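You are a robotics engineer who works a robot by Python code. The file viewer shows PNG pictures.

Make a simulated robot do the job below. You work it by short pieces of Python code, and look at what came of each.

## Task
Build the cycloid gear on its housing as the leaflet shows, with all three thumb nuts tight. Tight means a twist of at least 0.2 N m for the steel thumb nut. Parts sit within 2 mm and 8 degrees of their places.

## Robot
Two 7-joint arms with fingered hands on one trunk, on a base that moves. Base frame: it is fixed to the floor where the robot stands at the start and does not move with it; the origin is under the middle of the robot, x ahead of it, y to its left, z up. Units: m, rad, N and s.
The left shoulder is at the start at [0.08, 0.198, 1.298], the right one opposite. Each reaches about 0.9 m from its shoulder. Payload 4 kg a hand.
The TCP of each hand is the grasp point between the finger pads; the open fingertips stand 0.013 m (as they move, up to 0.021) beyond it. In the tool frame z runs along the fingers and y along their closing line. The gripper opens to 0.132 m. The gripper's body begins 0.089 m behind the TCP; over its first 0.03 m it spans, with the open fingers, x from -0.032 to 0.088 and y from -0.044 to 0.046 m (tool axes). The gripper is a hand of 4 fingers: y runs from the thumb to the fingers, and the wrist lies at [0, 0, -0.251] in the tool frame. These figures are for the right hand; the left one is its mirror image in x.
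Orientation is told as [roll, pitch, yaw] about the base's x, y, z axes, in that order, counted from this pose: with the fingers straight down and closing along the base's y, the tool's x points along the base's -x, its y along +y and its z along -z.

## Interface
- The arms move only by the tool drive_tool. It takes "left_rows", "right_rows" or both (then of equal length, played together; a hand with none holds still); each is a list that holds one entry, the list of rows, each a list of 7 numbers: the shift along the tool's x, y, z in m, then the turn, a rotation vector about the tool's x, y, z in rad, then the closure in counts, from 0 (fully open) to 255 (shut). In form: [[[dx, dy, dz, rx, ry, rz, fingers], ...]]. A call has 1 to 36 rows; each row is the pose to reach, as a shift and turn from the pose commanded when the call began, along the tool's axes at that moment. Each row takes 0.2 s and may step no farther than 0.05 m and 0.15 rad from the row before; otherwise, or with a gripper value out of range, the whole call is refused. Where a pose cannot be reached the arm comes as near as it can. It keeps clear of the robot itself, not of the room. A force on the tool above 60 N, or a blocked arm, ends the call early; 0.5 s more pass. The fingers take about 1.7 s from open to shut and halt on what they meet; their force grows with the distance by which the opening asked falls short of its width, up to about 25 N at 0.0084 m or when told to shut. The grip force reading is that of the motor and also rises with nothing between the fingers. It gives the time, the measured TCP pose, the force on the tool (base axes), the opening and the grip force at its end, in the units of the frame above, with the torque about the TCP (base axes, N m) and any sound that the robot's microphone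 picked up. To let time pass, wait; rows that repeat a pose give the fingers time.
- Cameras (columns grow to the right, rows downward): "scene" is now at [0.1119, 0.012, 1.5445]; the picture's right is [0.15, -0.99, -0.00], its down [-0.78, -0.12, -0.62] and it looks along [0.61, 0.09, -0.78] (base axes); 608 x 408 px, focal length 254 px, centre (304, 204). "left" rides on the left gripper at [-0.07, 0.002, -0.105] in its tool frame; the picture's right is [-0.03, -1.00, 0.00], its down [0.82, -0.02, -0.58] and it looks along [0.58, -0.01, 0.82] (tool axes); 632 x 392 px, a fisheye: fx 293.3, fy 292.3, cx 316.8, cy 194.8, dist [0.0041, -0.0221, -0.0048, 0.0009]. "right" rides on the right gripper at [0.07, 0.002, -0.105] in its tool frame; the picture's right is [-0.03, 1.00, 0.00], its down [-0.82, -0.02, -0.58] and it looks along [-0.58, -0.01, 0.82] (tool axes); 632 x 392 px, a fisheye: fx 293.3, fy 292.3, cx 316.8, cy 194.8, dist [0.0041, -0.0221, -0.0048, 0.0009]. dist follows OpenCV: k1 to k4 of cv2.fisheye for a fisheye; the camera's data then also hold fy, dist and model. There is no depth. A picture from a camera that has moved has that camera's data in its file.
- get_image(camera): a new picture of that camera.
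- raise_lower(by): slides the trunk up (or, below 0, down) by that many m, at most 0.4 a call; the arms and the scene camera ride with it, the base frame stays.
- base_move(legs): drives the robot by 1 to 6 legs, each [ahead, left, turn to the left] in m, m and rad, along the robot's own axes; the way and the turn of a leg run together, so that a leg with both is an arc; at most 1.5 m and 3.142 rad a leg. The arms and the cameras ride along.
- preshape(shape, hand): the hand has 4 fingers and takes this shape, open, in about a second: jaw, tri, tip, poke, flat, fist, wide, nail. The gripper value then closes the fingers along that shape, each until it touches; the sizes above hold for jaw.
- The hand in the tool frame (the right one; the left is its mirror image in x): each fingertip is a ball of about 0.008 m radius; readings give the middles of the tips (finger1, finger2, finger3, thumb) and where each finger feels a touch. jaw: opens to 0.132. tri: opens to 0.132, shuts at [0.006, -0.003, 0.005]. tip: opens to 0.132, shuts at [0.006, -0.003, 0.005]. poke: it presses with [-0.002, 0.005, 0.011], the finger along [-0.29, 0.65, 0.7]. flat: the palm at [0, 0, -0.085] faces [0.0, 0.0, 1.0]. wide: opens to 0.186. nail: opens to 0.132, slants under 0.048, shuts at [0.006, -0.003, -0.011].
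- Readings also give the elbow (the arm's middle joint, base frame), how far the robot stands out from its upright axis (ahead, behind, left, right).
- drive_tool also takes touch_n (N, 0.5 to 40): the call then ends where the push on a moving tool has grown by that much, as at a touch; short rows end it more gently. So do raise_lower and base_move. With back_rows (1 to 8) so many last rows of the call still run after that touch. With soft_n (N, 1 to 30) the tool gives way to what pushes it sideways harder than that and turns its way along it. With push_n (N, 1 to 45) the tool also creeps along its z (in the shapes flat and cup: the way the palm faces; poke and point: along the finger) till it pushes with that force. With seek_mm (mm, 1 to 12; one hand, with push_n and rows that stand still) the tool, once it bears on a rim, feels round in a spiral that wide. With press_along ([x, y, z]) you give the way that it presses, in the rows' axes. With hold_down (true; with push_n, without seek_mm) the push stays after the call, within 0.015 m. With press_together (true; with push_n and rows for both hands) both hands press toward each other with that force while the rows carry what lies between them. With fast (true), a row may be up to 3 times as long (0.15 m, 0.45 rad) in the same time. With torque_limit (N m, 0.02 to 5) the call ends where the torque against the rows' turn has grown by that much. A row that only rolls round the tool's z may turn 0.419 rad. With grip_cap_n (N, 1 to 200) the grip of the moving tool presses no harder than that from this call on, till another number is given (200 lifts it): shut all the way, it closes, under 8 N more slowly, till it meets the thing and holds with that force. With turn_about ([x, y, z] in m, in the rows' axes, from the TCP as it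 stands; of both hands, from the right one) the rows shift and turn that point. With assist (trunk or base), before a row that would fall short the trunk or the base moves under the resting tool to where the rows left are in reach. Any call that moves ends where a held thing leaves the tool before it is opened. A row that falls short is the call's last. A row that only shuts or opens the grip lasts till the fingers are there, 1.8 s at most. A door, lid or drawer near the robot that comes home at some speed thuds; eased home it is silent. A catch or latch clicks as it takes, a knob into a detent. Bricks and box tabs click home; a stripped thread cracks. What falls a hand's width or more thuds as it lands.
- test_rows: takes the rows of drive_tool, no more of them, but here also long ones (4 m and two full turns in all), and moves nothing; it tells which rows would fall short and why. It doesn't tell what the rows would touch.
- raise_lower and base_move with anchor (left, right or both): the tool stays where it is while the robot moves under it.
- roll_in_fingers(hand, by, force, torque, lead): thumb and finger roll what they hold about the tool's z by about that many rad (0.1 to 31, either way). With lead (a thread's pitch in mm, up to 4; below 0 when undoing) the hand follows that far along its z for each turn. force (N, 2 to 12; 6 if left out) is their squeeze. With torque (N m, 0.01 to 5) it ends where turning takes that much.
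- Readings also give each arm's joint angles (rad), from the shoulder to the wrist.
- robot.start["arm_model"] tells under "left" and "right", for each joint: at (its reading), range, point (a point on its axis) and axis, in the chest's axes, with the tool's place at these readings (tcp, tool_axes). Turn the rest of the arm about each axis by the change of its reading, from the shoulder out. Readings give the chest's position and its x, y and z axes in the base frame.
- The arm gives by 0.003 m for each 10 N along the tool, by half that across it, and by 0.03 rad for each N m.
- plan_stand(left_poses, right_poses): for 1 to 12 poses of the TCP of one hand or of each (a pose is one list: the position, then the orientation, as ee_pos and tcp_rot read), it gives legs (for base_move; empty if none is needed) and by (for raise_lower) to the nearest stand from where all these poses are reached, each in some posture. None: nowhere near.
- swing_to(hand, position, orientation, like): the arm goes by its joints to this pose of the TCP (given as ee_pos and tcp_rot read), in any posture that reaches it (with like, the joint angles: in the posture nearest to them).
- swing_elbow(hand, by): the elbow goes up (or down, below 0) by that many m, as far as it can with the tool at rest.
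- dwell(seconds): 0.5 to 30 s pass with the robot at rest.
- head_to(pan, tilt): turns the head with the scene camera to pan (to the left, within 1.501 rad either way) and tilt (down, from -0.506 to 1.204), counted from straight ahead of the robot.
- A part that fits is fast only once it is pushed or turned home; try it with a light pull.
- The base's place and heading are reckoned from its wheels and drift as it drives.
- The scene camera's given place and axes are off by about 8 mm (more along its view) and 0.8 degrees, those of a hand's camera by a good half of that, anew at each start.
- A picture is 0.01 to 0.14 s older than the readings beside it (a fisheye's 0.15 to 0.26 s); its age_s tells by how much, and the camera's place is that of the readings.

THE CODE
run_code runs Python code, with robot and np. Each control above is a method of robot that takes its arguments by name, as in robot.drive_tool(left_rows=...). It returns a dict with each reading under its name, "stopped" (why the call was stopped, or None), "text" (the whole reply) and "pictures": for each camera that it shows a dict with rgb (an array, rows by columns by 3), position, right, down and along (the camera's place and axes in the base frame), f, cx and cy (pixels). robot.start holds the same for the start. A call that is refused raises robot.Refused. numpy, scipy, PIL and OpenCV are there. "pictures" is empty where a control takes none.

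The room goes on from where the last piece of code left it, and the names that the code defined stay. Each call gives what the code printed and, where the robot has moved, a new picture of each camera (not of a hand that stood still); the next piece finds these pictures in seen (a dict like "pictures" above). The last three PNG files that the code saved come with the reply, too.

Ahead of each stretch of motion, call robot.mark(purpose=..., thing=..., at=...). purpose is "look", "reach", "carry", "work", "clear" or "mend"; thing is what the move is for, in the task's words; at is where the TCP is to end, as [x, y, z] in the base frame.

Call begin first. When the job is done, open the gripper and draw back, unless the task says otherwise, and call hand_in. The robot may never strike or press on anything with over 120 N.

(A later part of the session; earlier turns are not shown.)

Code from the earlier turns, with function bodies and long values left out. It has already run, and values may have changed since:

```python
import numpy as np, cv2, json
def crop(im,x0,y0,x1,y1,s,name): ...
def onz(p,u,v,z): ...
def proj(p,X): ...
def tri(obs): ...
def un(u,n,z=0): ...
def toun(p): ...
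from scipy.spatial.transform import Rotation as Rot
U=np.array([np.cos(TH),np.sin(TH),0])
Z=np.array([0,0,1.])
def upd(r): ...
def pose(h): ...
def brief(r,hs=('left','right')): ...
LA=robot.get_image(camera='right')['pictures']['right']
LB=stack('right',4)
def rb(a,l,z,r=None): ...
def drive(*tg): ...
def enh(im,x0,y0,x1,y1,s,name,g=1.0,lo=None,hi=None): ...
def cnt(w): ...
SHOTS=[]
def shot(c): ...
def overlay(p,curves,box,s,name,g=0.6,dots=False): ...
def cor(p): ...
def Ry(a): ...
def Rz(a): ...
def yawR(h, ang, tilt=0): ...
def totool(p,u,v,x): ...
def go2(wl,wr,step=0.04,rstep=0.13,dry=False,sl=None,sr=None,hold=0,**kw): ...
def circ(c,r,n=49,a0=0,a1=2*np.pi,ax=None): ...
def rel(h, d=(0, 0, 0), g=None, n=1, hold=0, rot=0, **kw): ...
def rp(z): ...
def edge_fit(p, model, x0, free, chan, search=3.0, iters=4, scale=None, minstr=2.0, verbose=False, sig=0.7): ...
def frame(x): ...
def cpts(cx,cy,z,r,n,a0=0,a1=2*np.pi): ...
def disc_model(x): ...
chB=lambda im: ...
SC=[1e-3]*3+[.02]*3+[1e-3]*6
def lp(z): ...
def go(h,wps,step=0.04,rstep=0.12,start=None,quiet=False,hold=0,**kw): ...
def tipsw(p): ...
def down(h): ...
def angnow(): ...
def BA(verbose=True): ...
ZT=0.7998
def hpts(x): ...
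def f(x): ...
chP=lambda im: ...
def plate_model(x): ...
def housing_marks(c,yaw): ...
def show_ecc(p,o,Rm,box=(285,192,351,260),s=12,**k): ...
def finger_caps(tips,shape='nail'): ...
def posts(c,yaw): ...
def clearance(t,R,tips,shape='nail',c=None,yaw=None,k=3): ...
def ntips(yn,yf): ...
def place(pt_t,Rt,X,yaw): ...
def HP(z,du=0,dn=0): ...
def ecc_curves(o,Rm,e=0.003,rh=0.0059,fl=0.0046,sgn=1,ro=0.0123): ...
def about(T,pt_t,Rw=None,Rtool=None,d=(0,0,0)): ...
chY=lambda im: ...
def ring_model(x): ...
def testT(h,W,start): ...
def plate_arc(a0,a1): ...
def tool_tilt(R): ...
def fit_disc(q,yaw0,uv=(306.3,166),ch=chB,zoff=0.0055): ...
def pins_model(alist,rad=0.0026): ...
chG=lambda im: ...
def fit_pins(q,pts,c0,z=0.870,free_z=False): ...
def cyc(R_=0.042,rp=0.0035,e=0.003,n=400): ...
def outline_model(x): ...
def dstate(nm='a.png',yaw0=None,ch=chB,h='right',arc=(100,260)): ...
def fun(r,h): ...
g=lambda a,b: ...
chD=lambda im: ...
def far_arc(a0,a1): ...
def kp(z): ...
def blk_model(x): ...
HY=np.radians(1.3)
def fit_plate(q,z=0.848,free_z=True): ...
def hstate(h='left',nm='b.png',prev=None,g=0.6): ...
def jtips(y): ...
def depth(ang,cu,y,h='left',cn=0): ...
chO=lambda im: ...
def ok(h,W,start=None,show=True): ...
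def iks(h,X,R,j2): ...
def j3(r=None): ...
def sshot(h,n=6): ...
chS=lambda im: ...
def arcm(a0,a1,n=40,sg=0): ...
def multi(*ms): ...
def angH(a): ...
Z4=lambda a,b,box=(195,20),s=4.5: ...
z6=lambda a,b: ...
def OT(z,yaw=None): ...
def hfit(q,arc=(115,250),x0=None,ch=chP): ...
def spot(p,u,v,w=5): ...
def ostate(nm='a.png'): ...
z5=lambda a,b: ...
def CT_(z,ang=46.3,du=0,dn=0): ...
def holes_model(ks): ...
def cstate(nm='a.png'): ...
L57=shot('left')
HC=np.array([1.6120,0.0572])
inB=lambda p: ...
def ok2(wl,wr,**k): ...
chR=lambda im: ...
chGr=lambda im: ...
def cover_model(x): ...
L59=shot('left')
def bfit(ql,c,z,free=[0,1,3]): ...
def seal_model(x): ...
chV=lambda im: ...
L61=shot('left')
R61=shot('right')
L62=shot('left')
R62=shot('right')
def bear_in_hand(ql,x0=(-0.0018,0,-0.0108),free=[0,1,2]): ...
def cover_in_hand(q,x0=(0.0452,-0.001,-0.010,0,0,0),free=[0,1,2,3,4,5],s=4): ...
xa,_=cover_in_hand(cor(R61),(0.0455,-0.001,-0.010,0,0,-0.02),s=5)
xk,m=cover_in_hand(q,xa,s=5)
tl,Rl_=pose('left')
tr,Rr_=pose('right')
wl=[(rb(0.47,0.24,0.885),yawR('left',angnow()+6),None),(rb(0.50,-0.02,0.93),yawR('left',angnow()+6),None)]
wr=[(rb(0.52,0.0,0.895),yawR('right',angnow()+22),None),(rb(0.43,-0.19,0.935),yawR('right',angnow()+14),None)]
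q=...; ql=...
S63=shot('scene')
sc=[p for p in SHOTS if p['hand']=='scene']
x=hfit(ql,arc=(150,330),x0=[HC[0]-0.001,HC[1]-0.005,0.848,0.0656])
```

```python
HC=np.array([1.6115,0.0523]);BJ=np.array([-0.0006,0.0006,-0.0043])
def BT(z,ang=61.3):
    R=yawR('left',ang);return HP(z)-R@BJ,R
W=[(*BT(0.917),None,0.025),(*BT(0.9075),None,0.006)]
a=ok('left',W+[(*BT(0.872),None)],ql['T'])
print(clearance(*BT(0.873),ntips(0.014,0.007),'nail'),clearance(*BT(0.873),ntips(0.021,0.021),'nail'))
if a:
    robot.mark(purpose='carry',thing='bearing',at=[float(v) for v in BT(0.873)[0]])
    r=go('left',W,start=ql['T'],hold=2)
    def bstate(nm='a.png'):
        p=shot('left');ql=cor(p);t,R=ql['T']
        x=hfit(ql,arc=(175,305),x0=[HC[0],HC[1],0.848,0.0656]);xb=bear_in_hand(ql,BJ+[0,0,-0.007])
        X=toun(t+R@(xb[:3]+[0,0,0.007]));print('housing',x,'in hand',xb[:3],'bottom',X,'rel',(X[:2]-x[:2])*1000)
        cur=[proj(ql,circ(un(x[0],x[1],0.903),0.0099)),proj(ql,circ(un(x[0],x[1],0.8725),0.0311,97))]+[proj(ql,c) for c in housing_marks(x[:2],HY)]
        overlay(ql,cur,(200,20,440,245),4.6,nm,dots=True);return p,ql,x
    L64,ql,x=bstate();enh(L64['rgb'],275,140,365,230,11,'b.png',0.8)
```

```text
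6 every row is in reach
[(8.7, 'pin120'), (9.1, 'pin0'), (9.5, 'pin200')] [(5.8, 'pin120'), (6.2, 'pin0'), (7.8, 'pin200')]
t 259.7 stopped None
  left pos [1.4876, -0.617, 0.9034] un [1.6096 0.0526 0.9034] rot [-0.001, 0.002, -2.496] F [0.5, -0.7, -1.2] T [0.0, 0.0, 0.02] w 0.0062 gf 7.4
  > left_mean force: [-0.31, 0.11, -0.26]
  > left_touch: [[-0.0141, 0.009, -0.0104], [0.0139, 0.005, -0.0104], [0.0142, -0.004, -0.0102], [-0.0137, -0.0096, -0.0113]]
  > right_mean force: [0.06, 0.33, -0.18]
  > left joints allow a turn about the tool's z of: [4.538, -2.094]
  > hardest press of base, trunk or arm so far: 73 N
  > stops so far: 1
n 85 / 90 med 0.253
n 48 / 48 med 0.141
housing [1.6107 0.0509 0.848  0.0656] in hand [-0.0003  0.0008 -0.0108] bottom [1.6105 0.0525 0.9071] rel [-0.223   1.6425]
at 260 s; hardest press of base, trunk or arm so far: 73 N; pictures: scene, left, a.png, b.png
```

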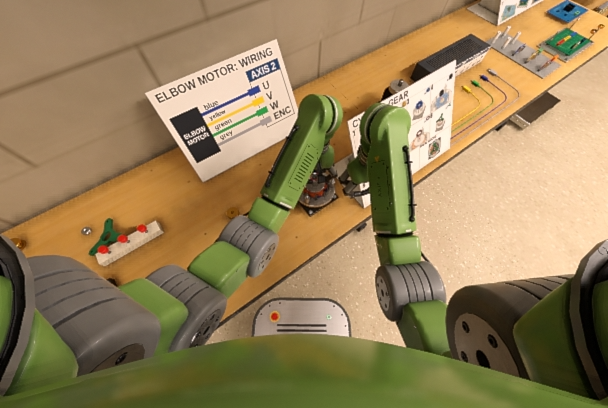

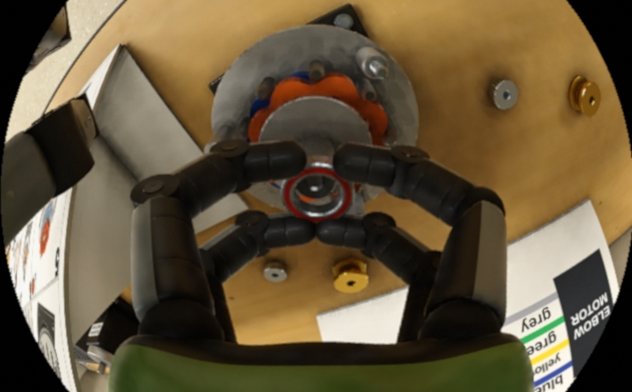

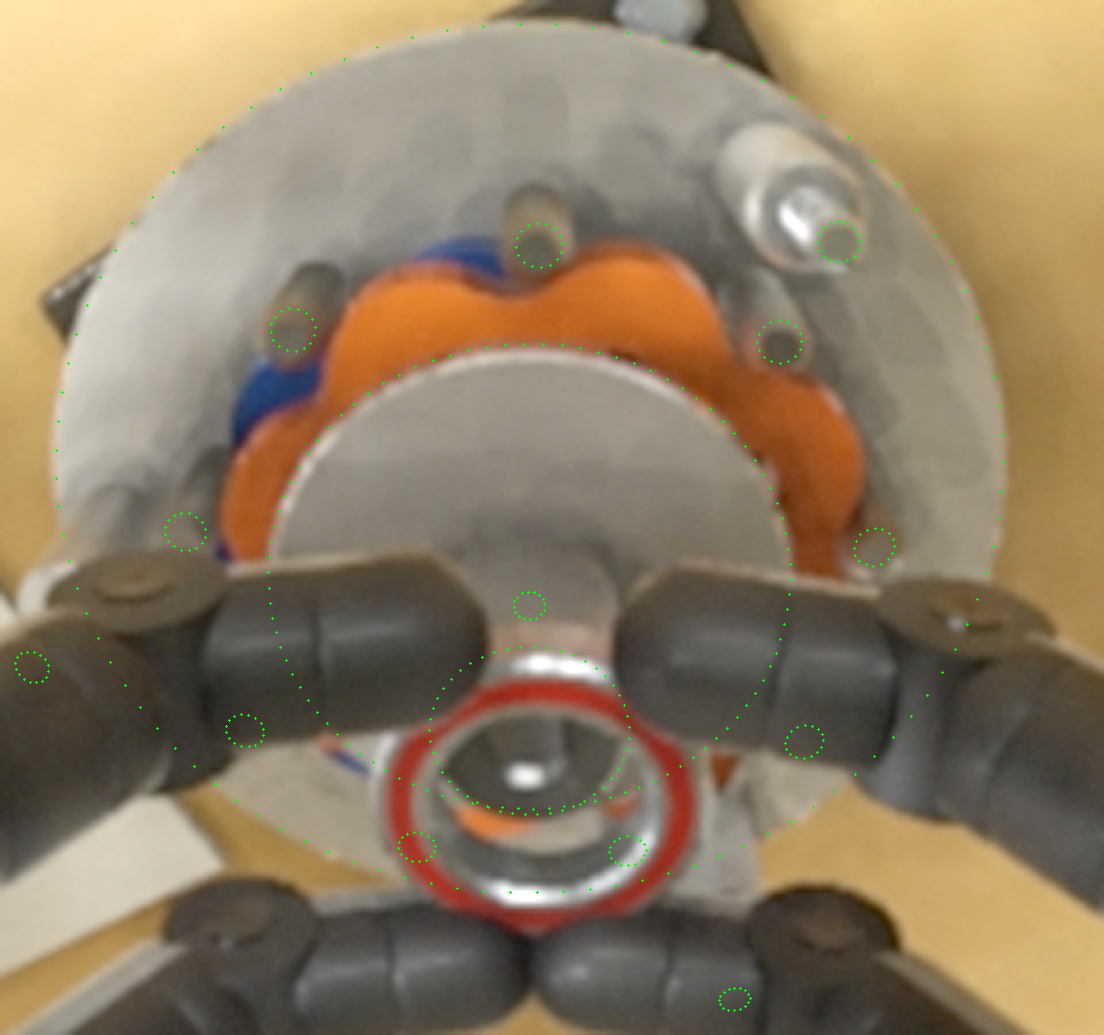

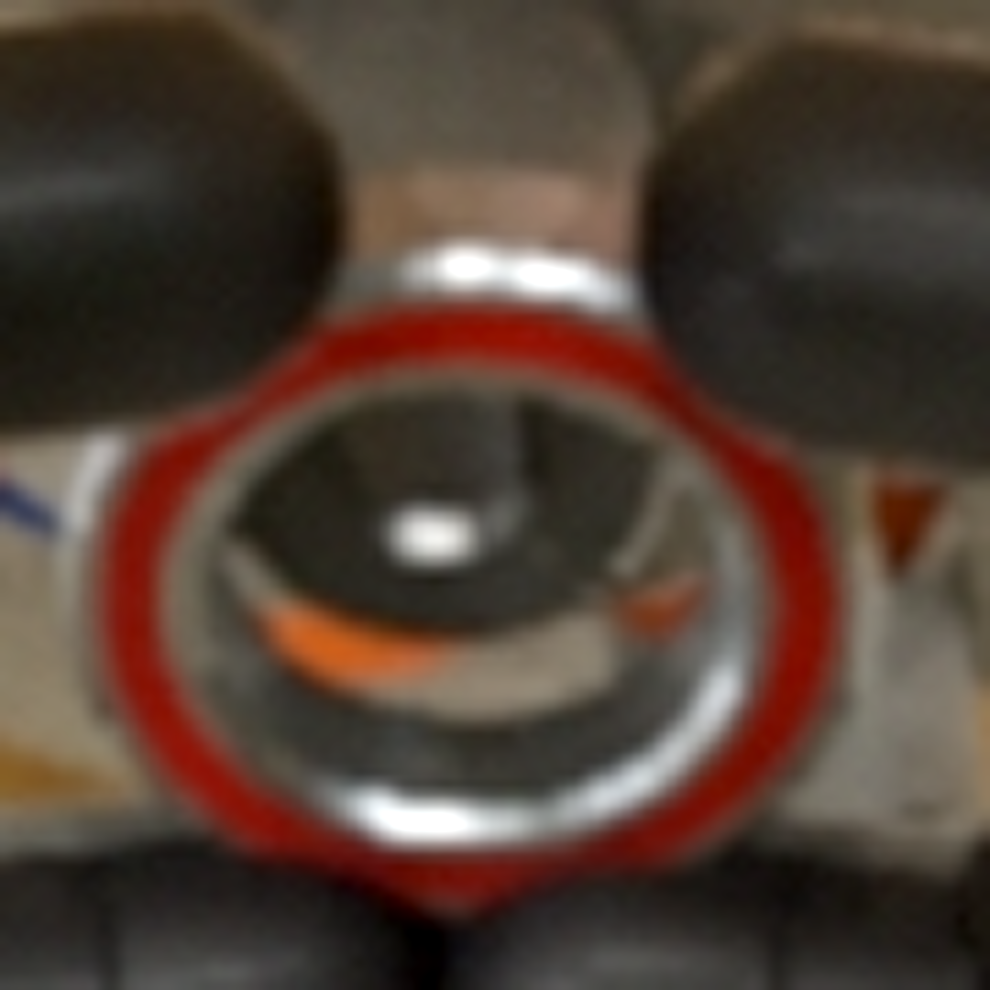

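```python
HC=np.array([1.6107,0.0511])
r=rel('left',(0.0002,-0.0012,-0.0015),n=1,hold=1)
r=rel('left',(0,0,-0.036),n=16,touch_n=3)
L65,ql,x=bstate();fun(r,'left')
```

```text
t 260.1 stopped None
  left pos [1.4883, -0.6166, 0.903] un [1.6101 0.0533 0.903 ] rot [-0.002, 0.002, -2.496] F [-0.3, -0.2, -0.5] T [0.01, 0.0, -0.03] w 0.0062 gf 6.7
  > left_touch: [[-0.0142, 0.0094, -0.011], [0.0143, 0.0048, -0.0105], [0.0138, -0.004, -0.0107], [-0.0141, -0.0084, -0.0114]]
  > left joints allow a turn about the tool's z of: [4.363, -2.094]
  > hardest press of base, trunk or arm so far: 73 N
  > stops so far: 1
t 261.2 stopped stopped in row 3 (left hand): the force on the tool changed by as much as was asked; the commanded pose now lies on the row's line, as far along as the tool got
  left pos [1.4874, -0.6161, 0.901] un [1.6091 0.0534 0.901 ] rot [-0.001, 0.002, -2.496] F [0.2, 0.1, 0.2] T [0.02, 0.02, -0.02] w 0.0062 gf 8.8
  > left_touch: [[-0.0141, 0.0098, -0.0119], [0.0142, 0.0047, -0.0111], [0.0137, -0.0047, -0.0114], [-0.0132, -0.0089, -0.0103]]
  > left joints allow a turn about the tool's z of: [4.363, -2.094]
  > hardest press of base, trunk or arm so far: 73 N
  > stops so far: 1
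  > stopped in row 3 (left hand): the force on the tool changed by as much as was asked; the commanded pose now lies on the row's line, as far along as the tool got
n 86 / 90 med 0.248
n 48 / 48 med 0.243
housing [1.6122 0.0518 0.848  0.0656] in hand [-0.0002  0.0007 -0.0109] bottom [1.6094 0.0529 0.9043] rel [-2.7933  1.0946]
F un [0.1408 0.1737 0.2   ] T un [ 0.01    0.0265 -0.02  ]
at 261 s; hardest press of base, trunk or arm so far: 73 N; pictures: scene, a.png
```

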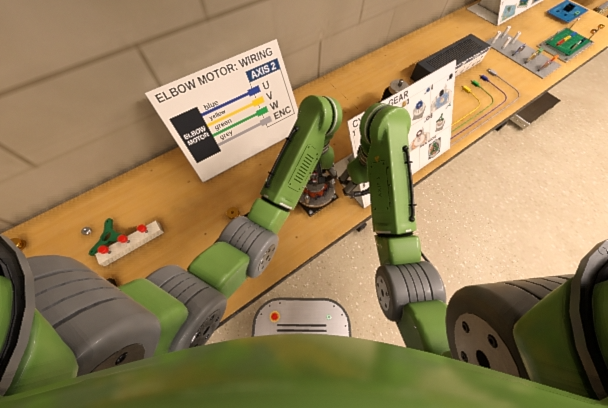

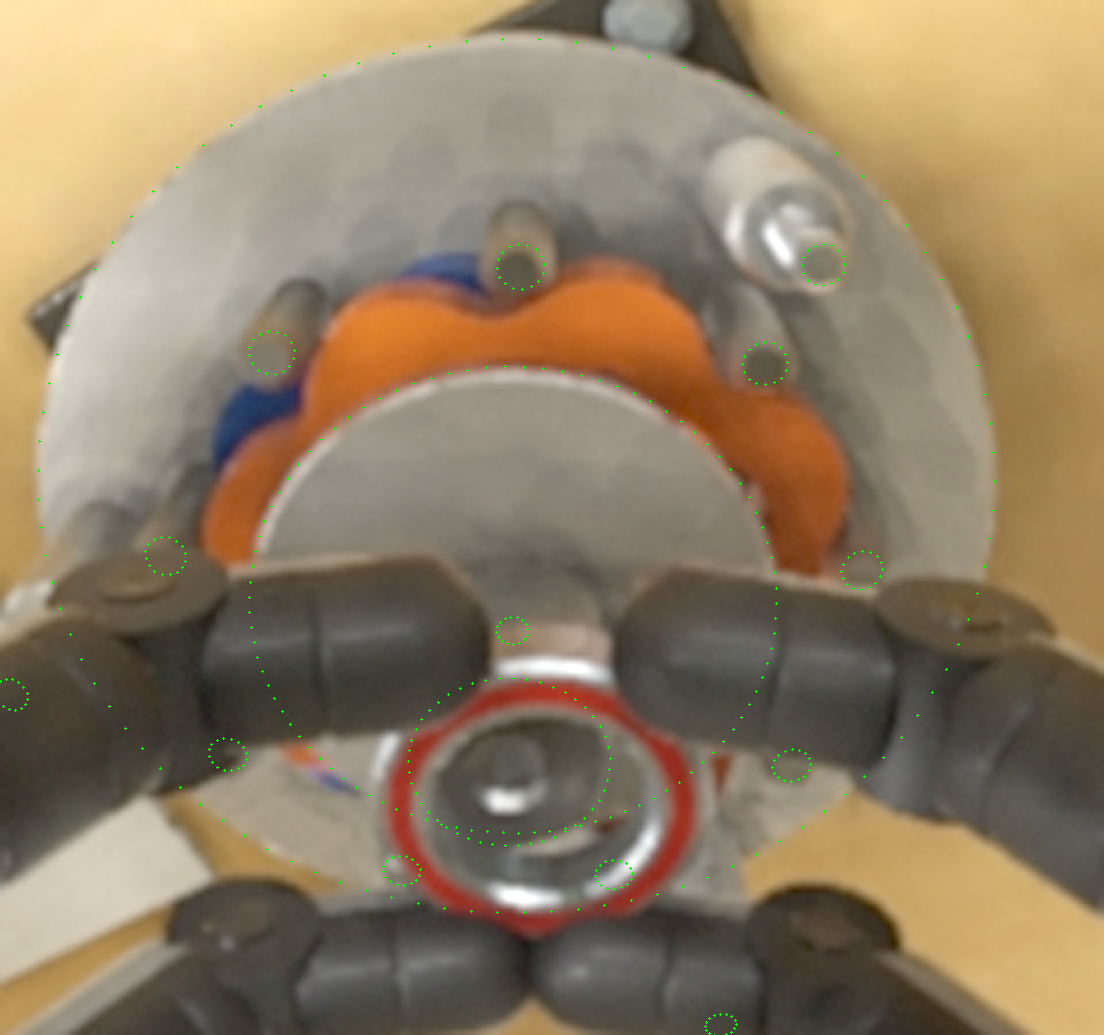

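```python
r=rel('left',(0.0025,-0.0011,0.0003),n=1,hold=2)
L66,ql,x=bstate();fun(r,'left')
```

```text
t 261.8 stopped None
  left pos [1.4901, -0.6179, 0.9015] un [1.6123 0.0529 0.9015] rot [-0.002, 0.001, -2.496] F [-0.2, -0.5, -0.8] T [-0.02, 0.01, 0.0] w 0.0068 gf 7.2
  > left_mean force: [0.02, -0.05, -0.01]
  > left_touch: [[-0.0136, 0.0099, -0.012], [0.0145, 0.0055, -0.0111], [0.0145, -0.0042, -0.0112], [-0.0139, -0.0086, -0.0112]]
  > right_mean force: [0.22, -0.89, 0.36]
  > left joints allow a turn about the tool's z of: [4.363, -2.094]
  > hardest press of base, trunk or arm so far: 73 N
  > stops so far: 1
n 86 / 90 med 0.255
n 48 / 48 med 0.12
housing [1.6126 0.0517 0.848  0.0656] in hand [-0.0004  0.0009 -0.0113] bottom [1.6127 0.0517 0.906 ] rel [0.0746 0.0368]
F un [ 0.0389 -0.0373 -0.01  ] T un [-0.0223  0.0008  0.    ]
at 262 s; hardest press of base, trunk or arm so far: 73 N; pictures: scene, a.png
```

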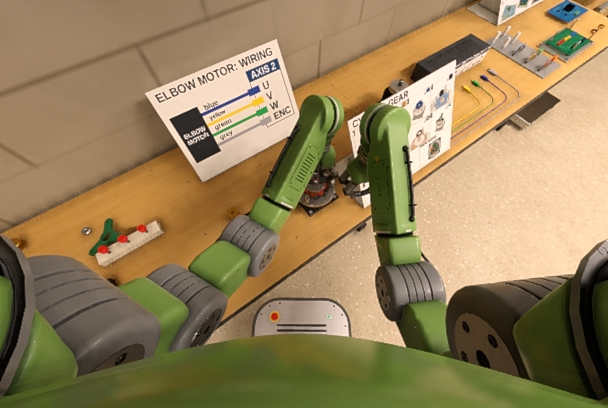

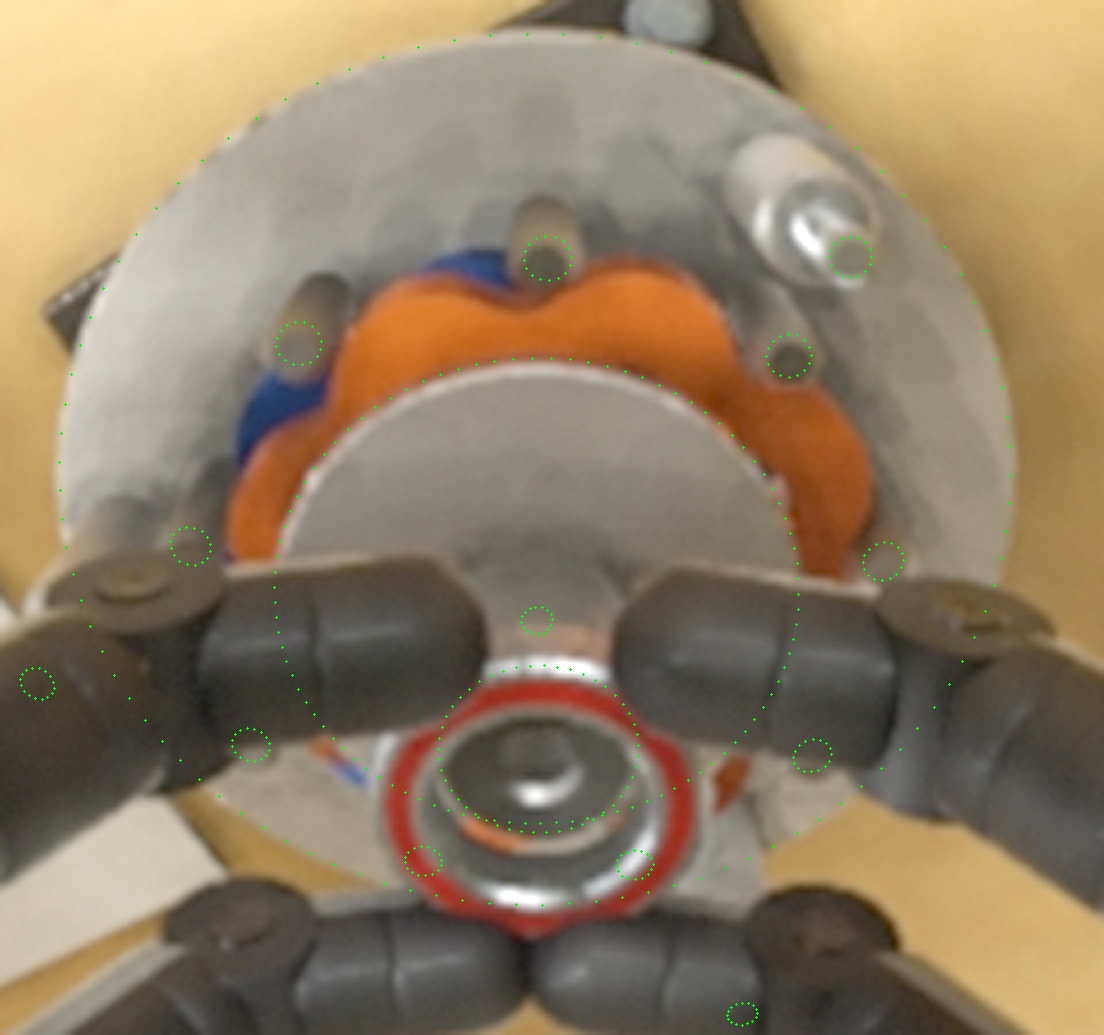

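```python
HC=np.array([1.6126,0.0517])
t,R=pose('left');rows=[]
for i,dz in enumerate([0.0015,0.003,0.0045,0.006,0.008,0.011,0.014,0.017,0.02,0.023,0.026,0.029,0.031,0.033,0.035]):
    v=R.T@(U*0.0004-Z*dz);rows.append([float(a) for a in v]+[0,0,0,255.])
r=upd(robot.drive_tool(left_rows=[rows],touch_n=4));brief(r,('left',));fun(r,'left')
L67,ql,x=bstate()
```

```text
t 265.3 stopped stopped in row 15 (left hand): the force on the tool changed by as much as was asked; the commanded pose now lies on the row's line, as far along as the tool got
  left pos [1.4892, -0.6191, 0.8725] un [1.6119 0.0514 0.8725] rot [-0.001, 0.004, -2.496] F [-1.0, 0.5, 0.2] T [0.03, -0.07, 0.01] w 0.0001 gf 8.2
  > left_touch: [[-0.0172, 0.0, -0.0113], -, -, [-0.0176, -0.0037, -0.0096]]
  > left joints allow a turn about the tool's z of: [4.538, -1.745]
  > hardest press of base, trunk or arm so far: 73 N
  > stops so far: 1
  > stopped in row 15 (left hand): the force on the tool changed by as much as was asked; the commanded pose now lies on the row's line, as far along as the tool got
F un [-1.1172  0.0422  0.2   ] T un [ 0.0562 -0.0514  0.01  ]
n 86 / 90 med 0.262
n 16 / 48 med 0.505
housing [1.6127 0.0512 0.848  0.0656] in hand [-0.0004  0.0002 -0.0095] bottom [1.6129 0.0511 0.8752] rel [ 0.1317 -0.1027]
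at 265 s; hardest press of base, trunk or arm so far: 73 N; pictures: scene, left, a.png
```

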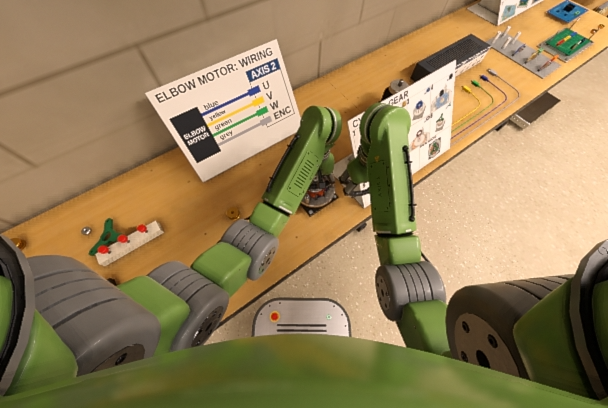

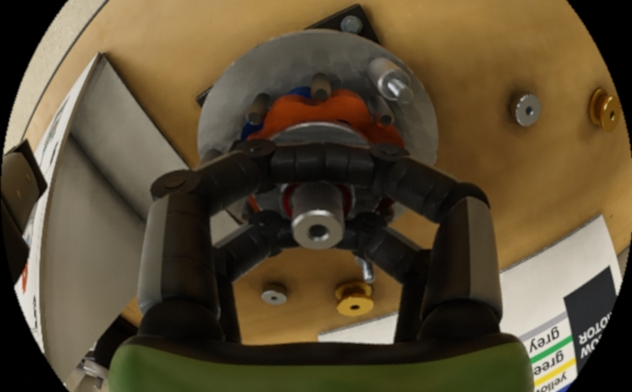

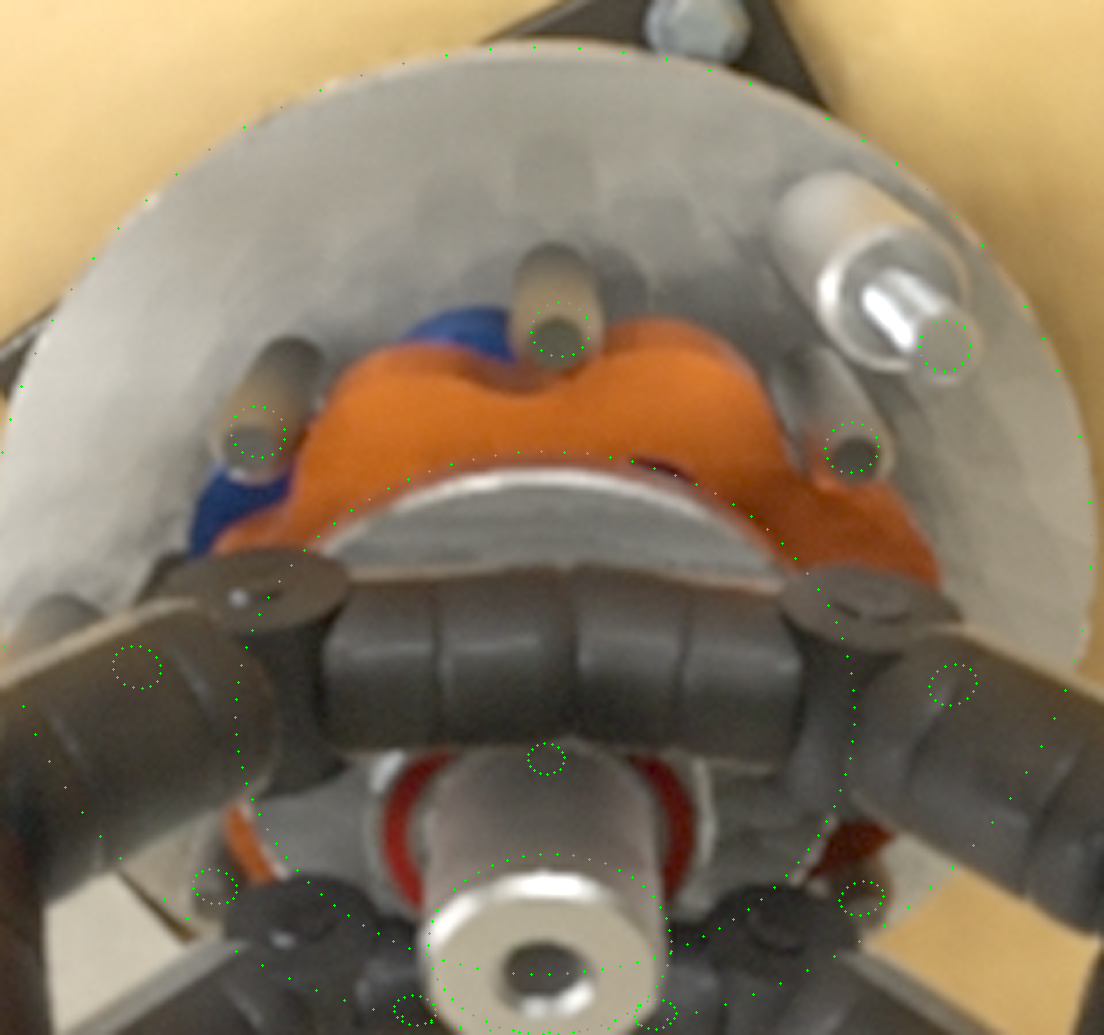

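```python
robot.mark(purpose='clear',thing='bearing')
t,R=pose('left')
r=go('left',[(t+Z*0.003,R,cnt(0.022),0.001),(t+Z*0.045,R,cnt(0.040),0.014)],hold=2)
L68=shot('left');ql=cor(L68);x=hfit(ql,arc=(175,305),x0=[HC[0],HC[1],0.848,0.0656]);print(x)
for z0 in (0.877,0.8795):
    xb,E=edge_fit(ql,arcm(150,330),[x[0],x[1],z0,0.0142],[0,1,3],chR,search=2.5,scale=[1e-3]*4,verbose=True);print(xb,(xb[:2]-x[:2])*1000)
cur=[proj(ql,circ(un(x[0],x[1],0.903),0.0099)),proj(ql,circ(un(x[0],x[1],0.8725),0.0311,97)),proj(ql,circ(un(x[0],x[1],0.8795),0.016)),proj(ql,circ(un(x[0],x[1],0.8725),0.016))]
overlay(ql,cur,(255,85,380,200),9,'a.png',dots=True)
```

```text
t 267.2 stopped None
  left pos [1.49, -0.6193, 0.9161] un [1.6128 0.0515 0.9161] rot [-0.001, 0.002, -2.496] F [1.5, -1.0, 0.6] T [-0.02, -0.02, 0.03] w 0.037 gf 0.1
  > left_mean force: [-0.04, -0.1, 0.11]
  > right_mean force: [-0.17, 0.19, 0.17]
  > left joints allow a turn about the tool's z of: [4.363, -2.094]
  > hardest press of base, trunk or arm so far: 73 N
  > stops so far: 1
n 81 / 90 med 0.254
[1.6126 0.0514 0.848  0.0656]
n 40 / 40 med 0.103
[1.6146 0.0545 0.877  0.0147] [2.0342 3.0712]
n 40 / 40 med 0.115
[1.614  0.0533 0.8795 0.0145] [1.4733 1.9178]
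at 267 s; hardest press of base, trunk or arm so far: 73 N; pictures: scene, left, a.png
```

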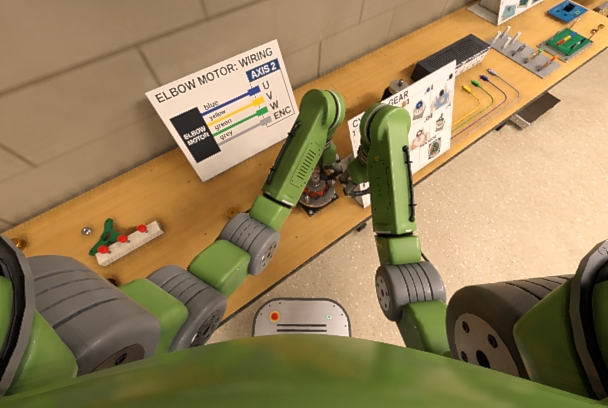

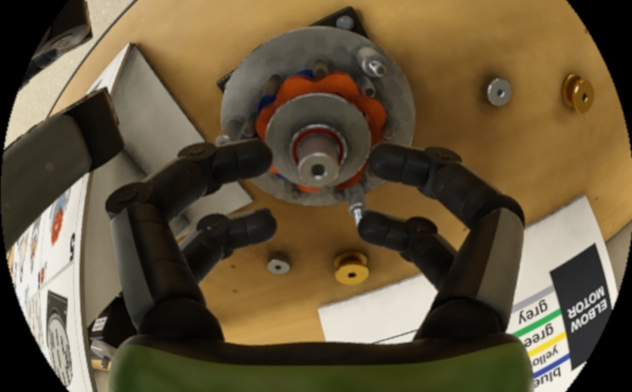

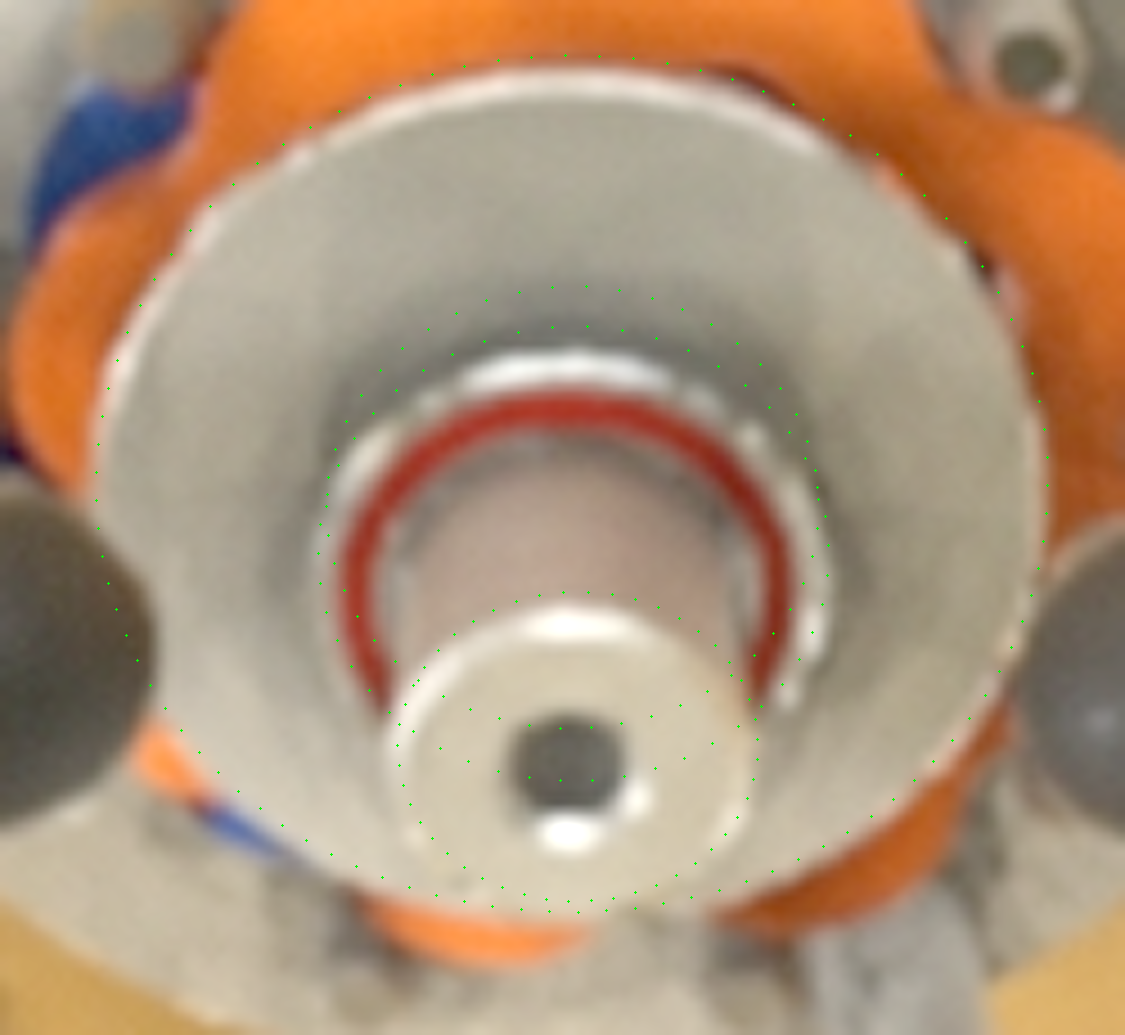

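```python
print(L67['tips'],toun(cor(L67)['T'][0]),toun(ql['T'][0]))
print('tilt',tool_tilt(ql['T'][1]))
# carrier disc, shaft top and bearing relative to the housing axis
def zfit(q,arc,r,z0,ch,c,sg=0,s=2.5):
    def m(x): return arcm(*arc,48,sg)([c[0],c[1],x[0],x[1]])
    x,E=edge_fit(q,m,[z0,r],[0,1],ch,search=s,scale=[1e-3]*2,verbose=True);return x
print('disc',zfit(ql,(170,310),0.0311,0.8735,chS,x[:2]))
print('seal',zfit(ql,(150,330),0.0142,0.883,chR,x[:2]))
q7=cor(L57);x7=hfit(q7,arc=(150,305),x0=[1.6115,0.0567,0.848,0.0656]);print('disc before',zfit(q7,(150,300),0.0311,0.8735,chS,x7[:2]))
enh(L57['rgb'],280,125,360,215,11,'a.png',1.4)
enh(LA['rgb'],215,0,340,60,9,'b.png',0.7)
enh(LB['rgb'],225,30,500,135,4,'c.png',0.9)
```

```text
[[-0.0181  0.0012 -0.0131]
 [ 0.0181  0.0009 -0.0119]
 [ 0.0176 -0.0019 -0.0122]
 [-0.0182 -0.0044 -0.0115]] [1.6129 0.0516 0.8728] [1.6129 0.0514 0.9159]
tilt (np.float64(0.002349034044160507), np.float64(-0.00012829620858570068))
n 46 / 48 med 0.262
disc [0.8734 0.0306]
n 44 / 48 med 0.372
seal [0.883  0.0136]
n 86 / 90 med 0.268
n 47 / 48 med 0.263
disc before [0.8739 0.0312]
at 267 s; hardest press of base, trunk or arm so far: 73 N; pictures: a.png, b.png, c.png
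```

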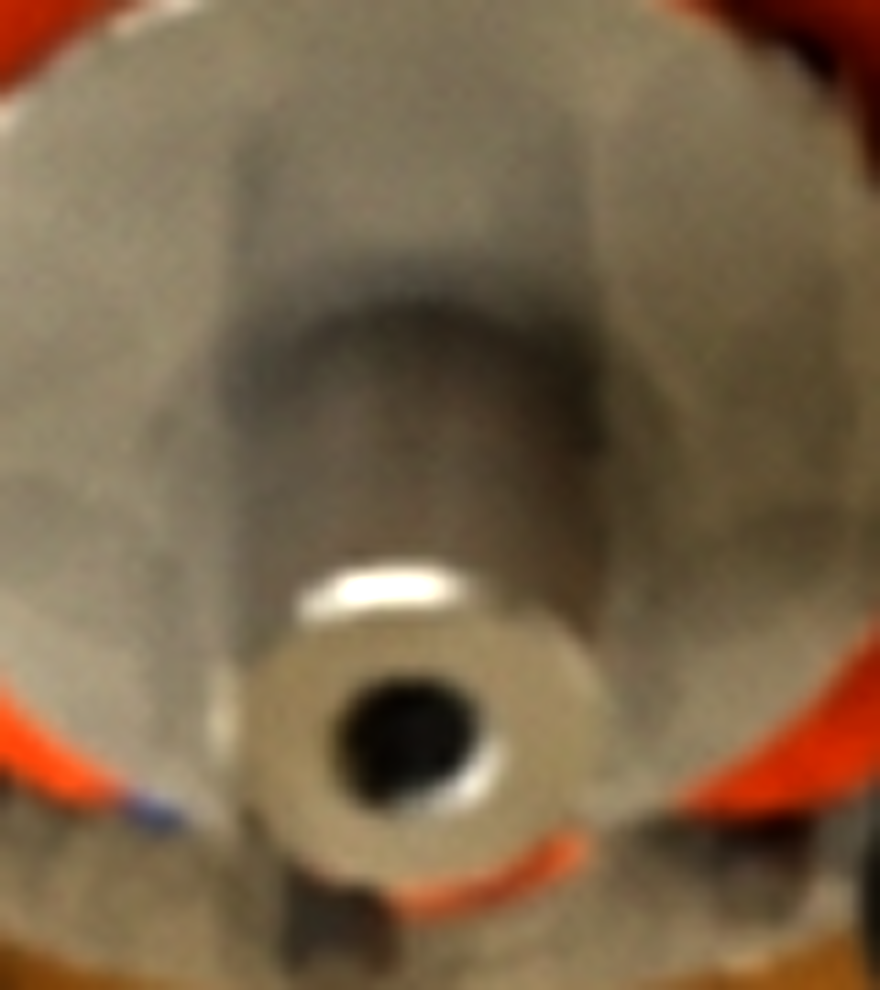

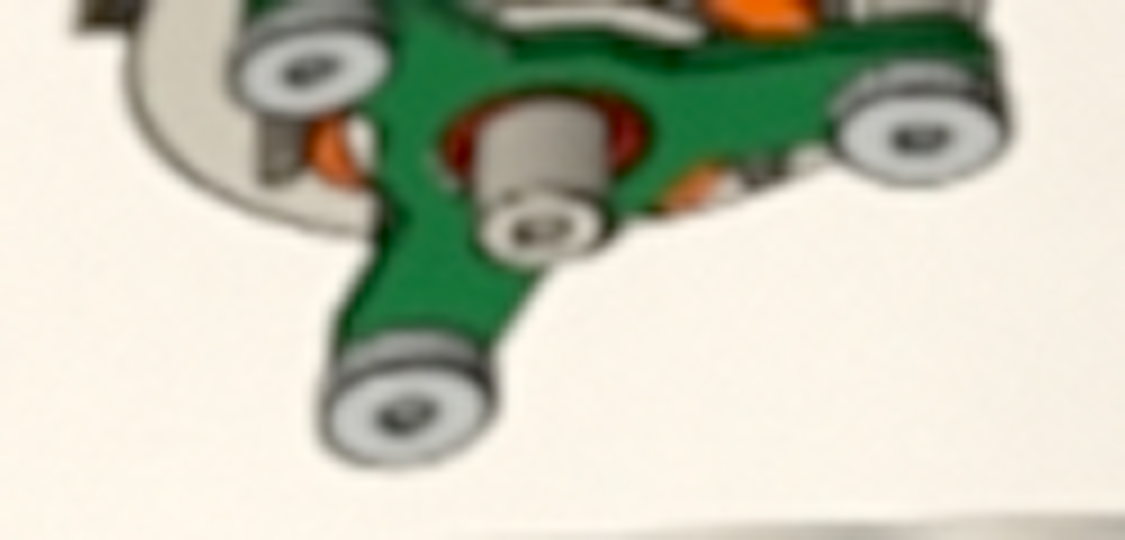

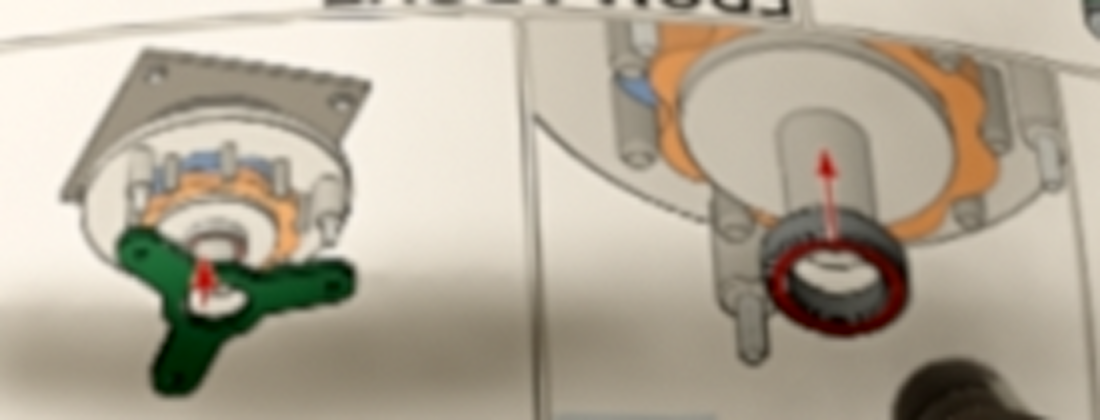

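```python
def seal2(a0,a1,sg):
    def m(x):
        o,Rm=frame([x[0],x[1],x[2],x[3],x[4],0]);A=[cpts(0,0,0,x[5]+d,48,np.radians(a0),np.radians(a1)) for d in (-x[6],x[6])]
        return o+np.vstack([a[0] for a in A])@Rm.T,o+np.vstack([a[1] for a in A])@Rm.T,np.r_[np.full(48,sg),np.full(48,-sg)]
    return m
S7=[1e-3]*3+[.02]*2+[1e-3]*2
# reference: bearing lying on the table (top at ZT+0.007)
q9=cor(L59)
for sg in (1,-1):
    xr,E=edge_fit(q9,seal2(0,360,sg),[0.5504,0.2084,ZT+0.007,0,0,0.013,0.0012],[0,1,5,6],chR,search=2,scale=S7,verbose=True);print(sg,xr)
L69=sshot('left',6);ql=cor(L69)
hole=toun(onz(ql,*Z4(567,775,(255,85),9),0.904));print('shaft hole',hole)
xd,E=edge_fit(ql,multi(arcm(150,330,48),arcm(-5,45,12),arcm(80,125,12)),[x[0],x[1],0.8735,0.031],[0,1,3],chS,search=2.5,scale=[1e-3]*4,verbose=True);print('disc',xd)
for sg in (1,-1):
  for z0 in (0.879,0.882):
    xr,E=edge_fit(ql,seal2(125,357,sg),[xd[0]+(0.883-z0)*0.25,xd[1]+(0.883-z0)*0.45,z0,0,0,0.013,0.0012],[0,1,5,6],chR,search=2,scale=S7,verbose=True);print(sg,xr.round(5),((xr[:2]-xd[:2])*1000).round(2))
```

```text
numpy/_core/fromnumeric.py:3860: RuntimeWarning: Mean of empty slice.
  return _methods._mean(a, axis=axis, dtype=dtype,
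numpy/_core/_methods.py:144: RuntimeWarning: invalid value encountered in scalar divide
  ret = ret.dtype.type(ret / rcount)
n 0 / 96 med nan
1 [0.5504 0.2084 0.8068 0.     0.     0.013  0.0012]
n 96 / 96 med 0.123
-1 [0.5504 0.2084 0.8068 0.     0.     0.013  0.0012]
shaft hole [1.6135 0.0519 0.904 ]
n 71 / 72 med 0.235
disc [1.6132 0.0518 0.8735 0.0312]
n 0 / 96 med nan
1 [1.6142 0.0536 0.879  0.     0.     0.013  0.0012] [1.  1.8]
n 0 / 96 med nan
1 [1.6134 0.0523 0.882  0.     0.     0.013  0.0012] [0.25 0.45]
n 96 / 96 med 0.125
-1 [1.6142 0.0538 0.879  0.     0.     0.0134 0.0012] [1.06 2.  ]
n 96 / 96 med 0.125
-1 [1.6136 0.0524 0.882  0.     0.     0.0132 0.0012] [0.38 0.63]
at 267 s; hardest press of base, trunk or arm so far: 73 N; pictures: none, as the robot has not moved
```

```python
HC=np.array([1.6129,0.0516])
a_=np.radians(33);W=[(HP(0.912,-0.06*np.cos(a_+.2),-0.06*np.sin(a_+.2)),yawR('left',46),cnt(0.045)),(HP(0.885,-0.115*np.cos(a_),-0.115*np.sin(a_)),yawR('left',33),cnt(0.046))]
if ok('left',W):
    robot.mark(purpose='look',thing='bearing',at=[float(v) for v in W[-1][0]])
    r=go('left',W,hold=2);j3()
    L70=sshot('left',6);q70=cor(L70)
    enh(L70['rgb'],255,195,385,325,8,'a.png',0.9)
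```

```text
5 every row is in reach
t 269.0 stopped None
  left pos [1.3754, -0.6348, 0.8868] un [ 1.5148 -0.0099  0.8868] rot [0.001, -0.002, -2.992] F [-0.2, -0.5, 0.0] T [-0.01, 0.0, -0.01] w 0.0441 gf 0.1
  > left_mean force: [0.03, 0.5, -0.42]
  > right_mean force: [0.04, -0.03, 0.08]
  > left joints allow a turn about the tool's z of: [3.84, -2.443]
  > hardest press of base, trunk or arm so far: 73 N
  > stops so far: 1
  left [-0.539, -0.276, 0.857, 1.438, 1.97, 2.726, 0.548] j3 at [ 0.04   0.221 -0.161]
  right [-0.115, -0.415, 1.23, 1.21, 1.99, 2.71, 0.264] j3 at [ 0.012 -0.205 -0.154]
at 269 s; hardest press of base, trunk or arm so far: 73 N; pictures: scene, left, a.png
```

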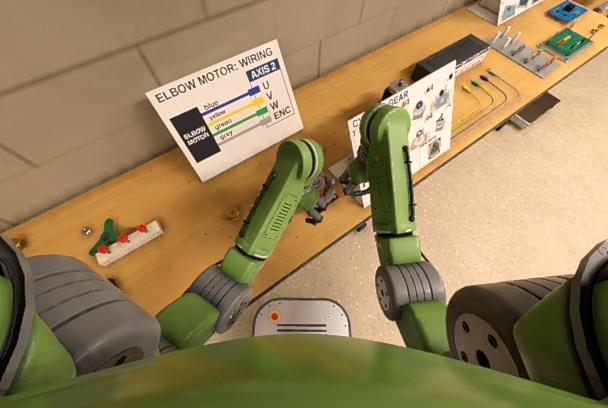

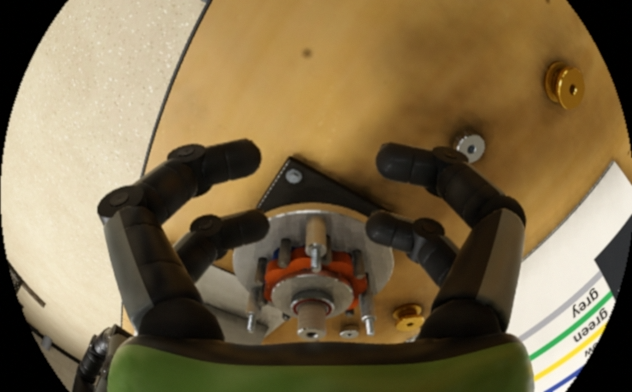

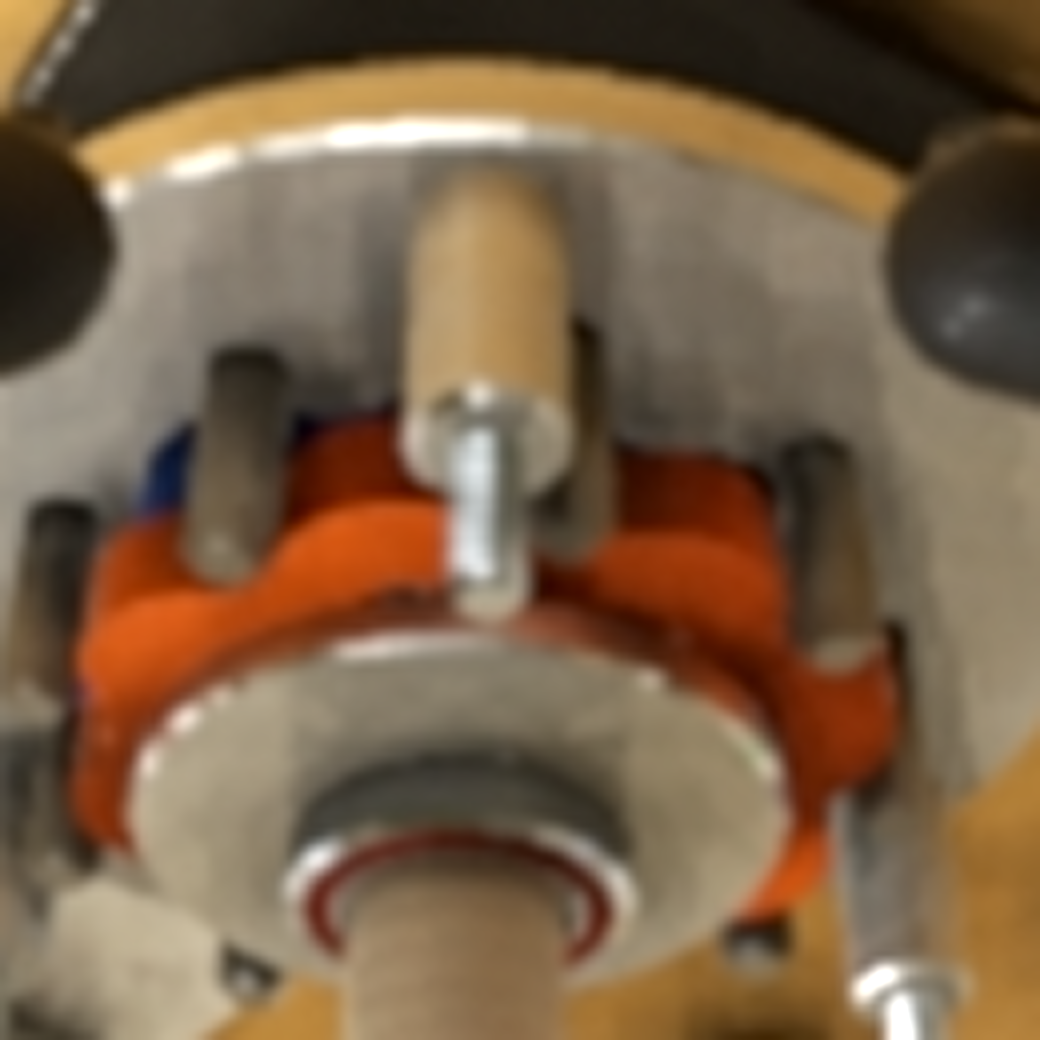

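```python
z8=lambda a,b:np.array(Z4(a,b,(255,195),8))
enh(L70['rgb'],235,235,390,345,7,'b.png',0.9)
# triangulate the near stud top with the previous view, and heights on the known axis
X,e=tri([(q70,*z8(492,596)),(ql,376.3,68.5)]);print('stud210 top',toun(X),e)
X,e=tri([(q70,311.3,334.3),(ql,*Z4(567,775,(255,85),9))]);print('shaft top',toun(X),e)
xp,E=edge_fit(q70,multi(arcm(95,140,20),arcm(275,310,20),arcm(170,255,30)),[HC[0],HC[1],0.848,0.0656],[0,1],chP,search=4,scale=SC,verbose=True);print('plate',xp)
c=xp[:2]
xd2,E=edge_fit(q70,multi(arcm(95,135,16),arcm(290,330,16)),[c[0],c[1],0.8735,0.0312],[0,1],chS,search=3,scale=[1e-3]*4,verbose=True);print('disc',xd2)
xr,E=edge_fit(q70,seal2(100,325,-1),[c[0],c[1],0.883,0,0,0.013,0.0012],[0,1],chR,search=3,scale=S7,verbose=True);print('seal',xr)
cur=[proj(q70,circ(un(c[0],c[1],zz),rr,73)) for zz,rr in ((0.8745,0.0305),(0.8745,0.016),(0.8815,0.013),(0.848,0.065),(0.868,0.031))]+[proj(q70,circ(un(c[0]+0.056*np.cos(HY+np.radians(a)),c[1]+0.056*np.sin(HY+np.radians(a)),zz),rr,25)) for a in (90,210,330) for zz,rr in ((0.876,0.006),(0.8905,0.003))]
overlay(q70,cur,(235,200,390,345),7,'a.png',dots=True)
```

```text
stud210 top [1.566  0.023  0.8867] [0.0008183474855003073, 0.0008183474855003183]
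shaft top [1.6142 0.053  0.9015] [0.00020480487347077173, 0.00020480487347078667]
n 57 / 70 med 0.123
plate [1.6093 0.0503 0.848  0.0656]
n 30 / 32 med 0.174
disc [1.6087 0.0496 0.8735 0.0312]
n 96 / 96 med 0.253
seal [1.6099 0.0502 0.883  0.     0.     0.013  0.0012]
at 269 s; hardest press of base, trunk or arm so far: 73 N; pictures: b.png, a.png
```

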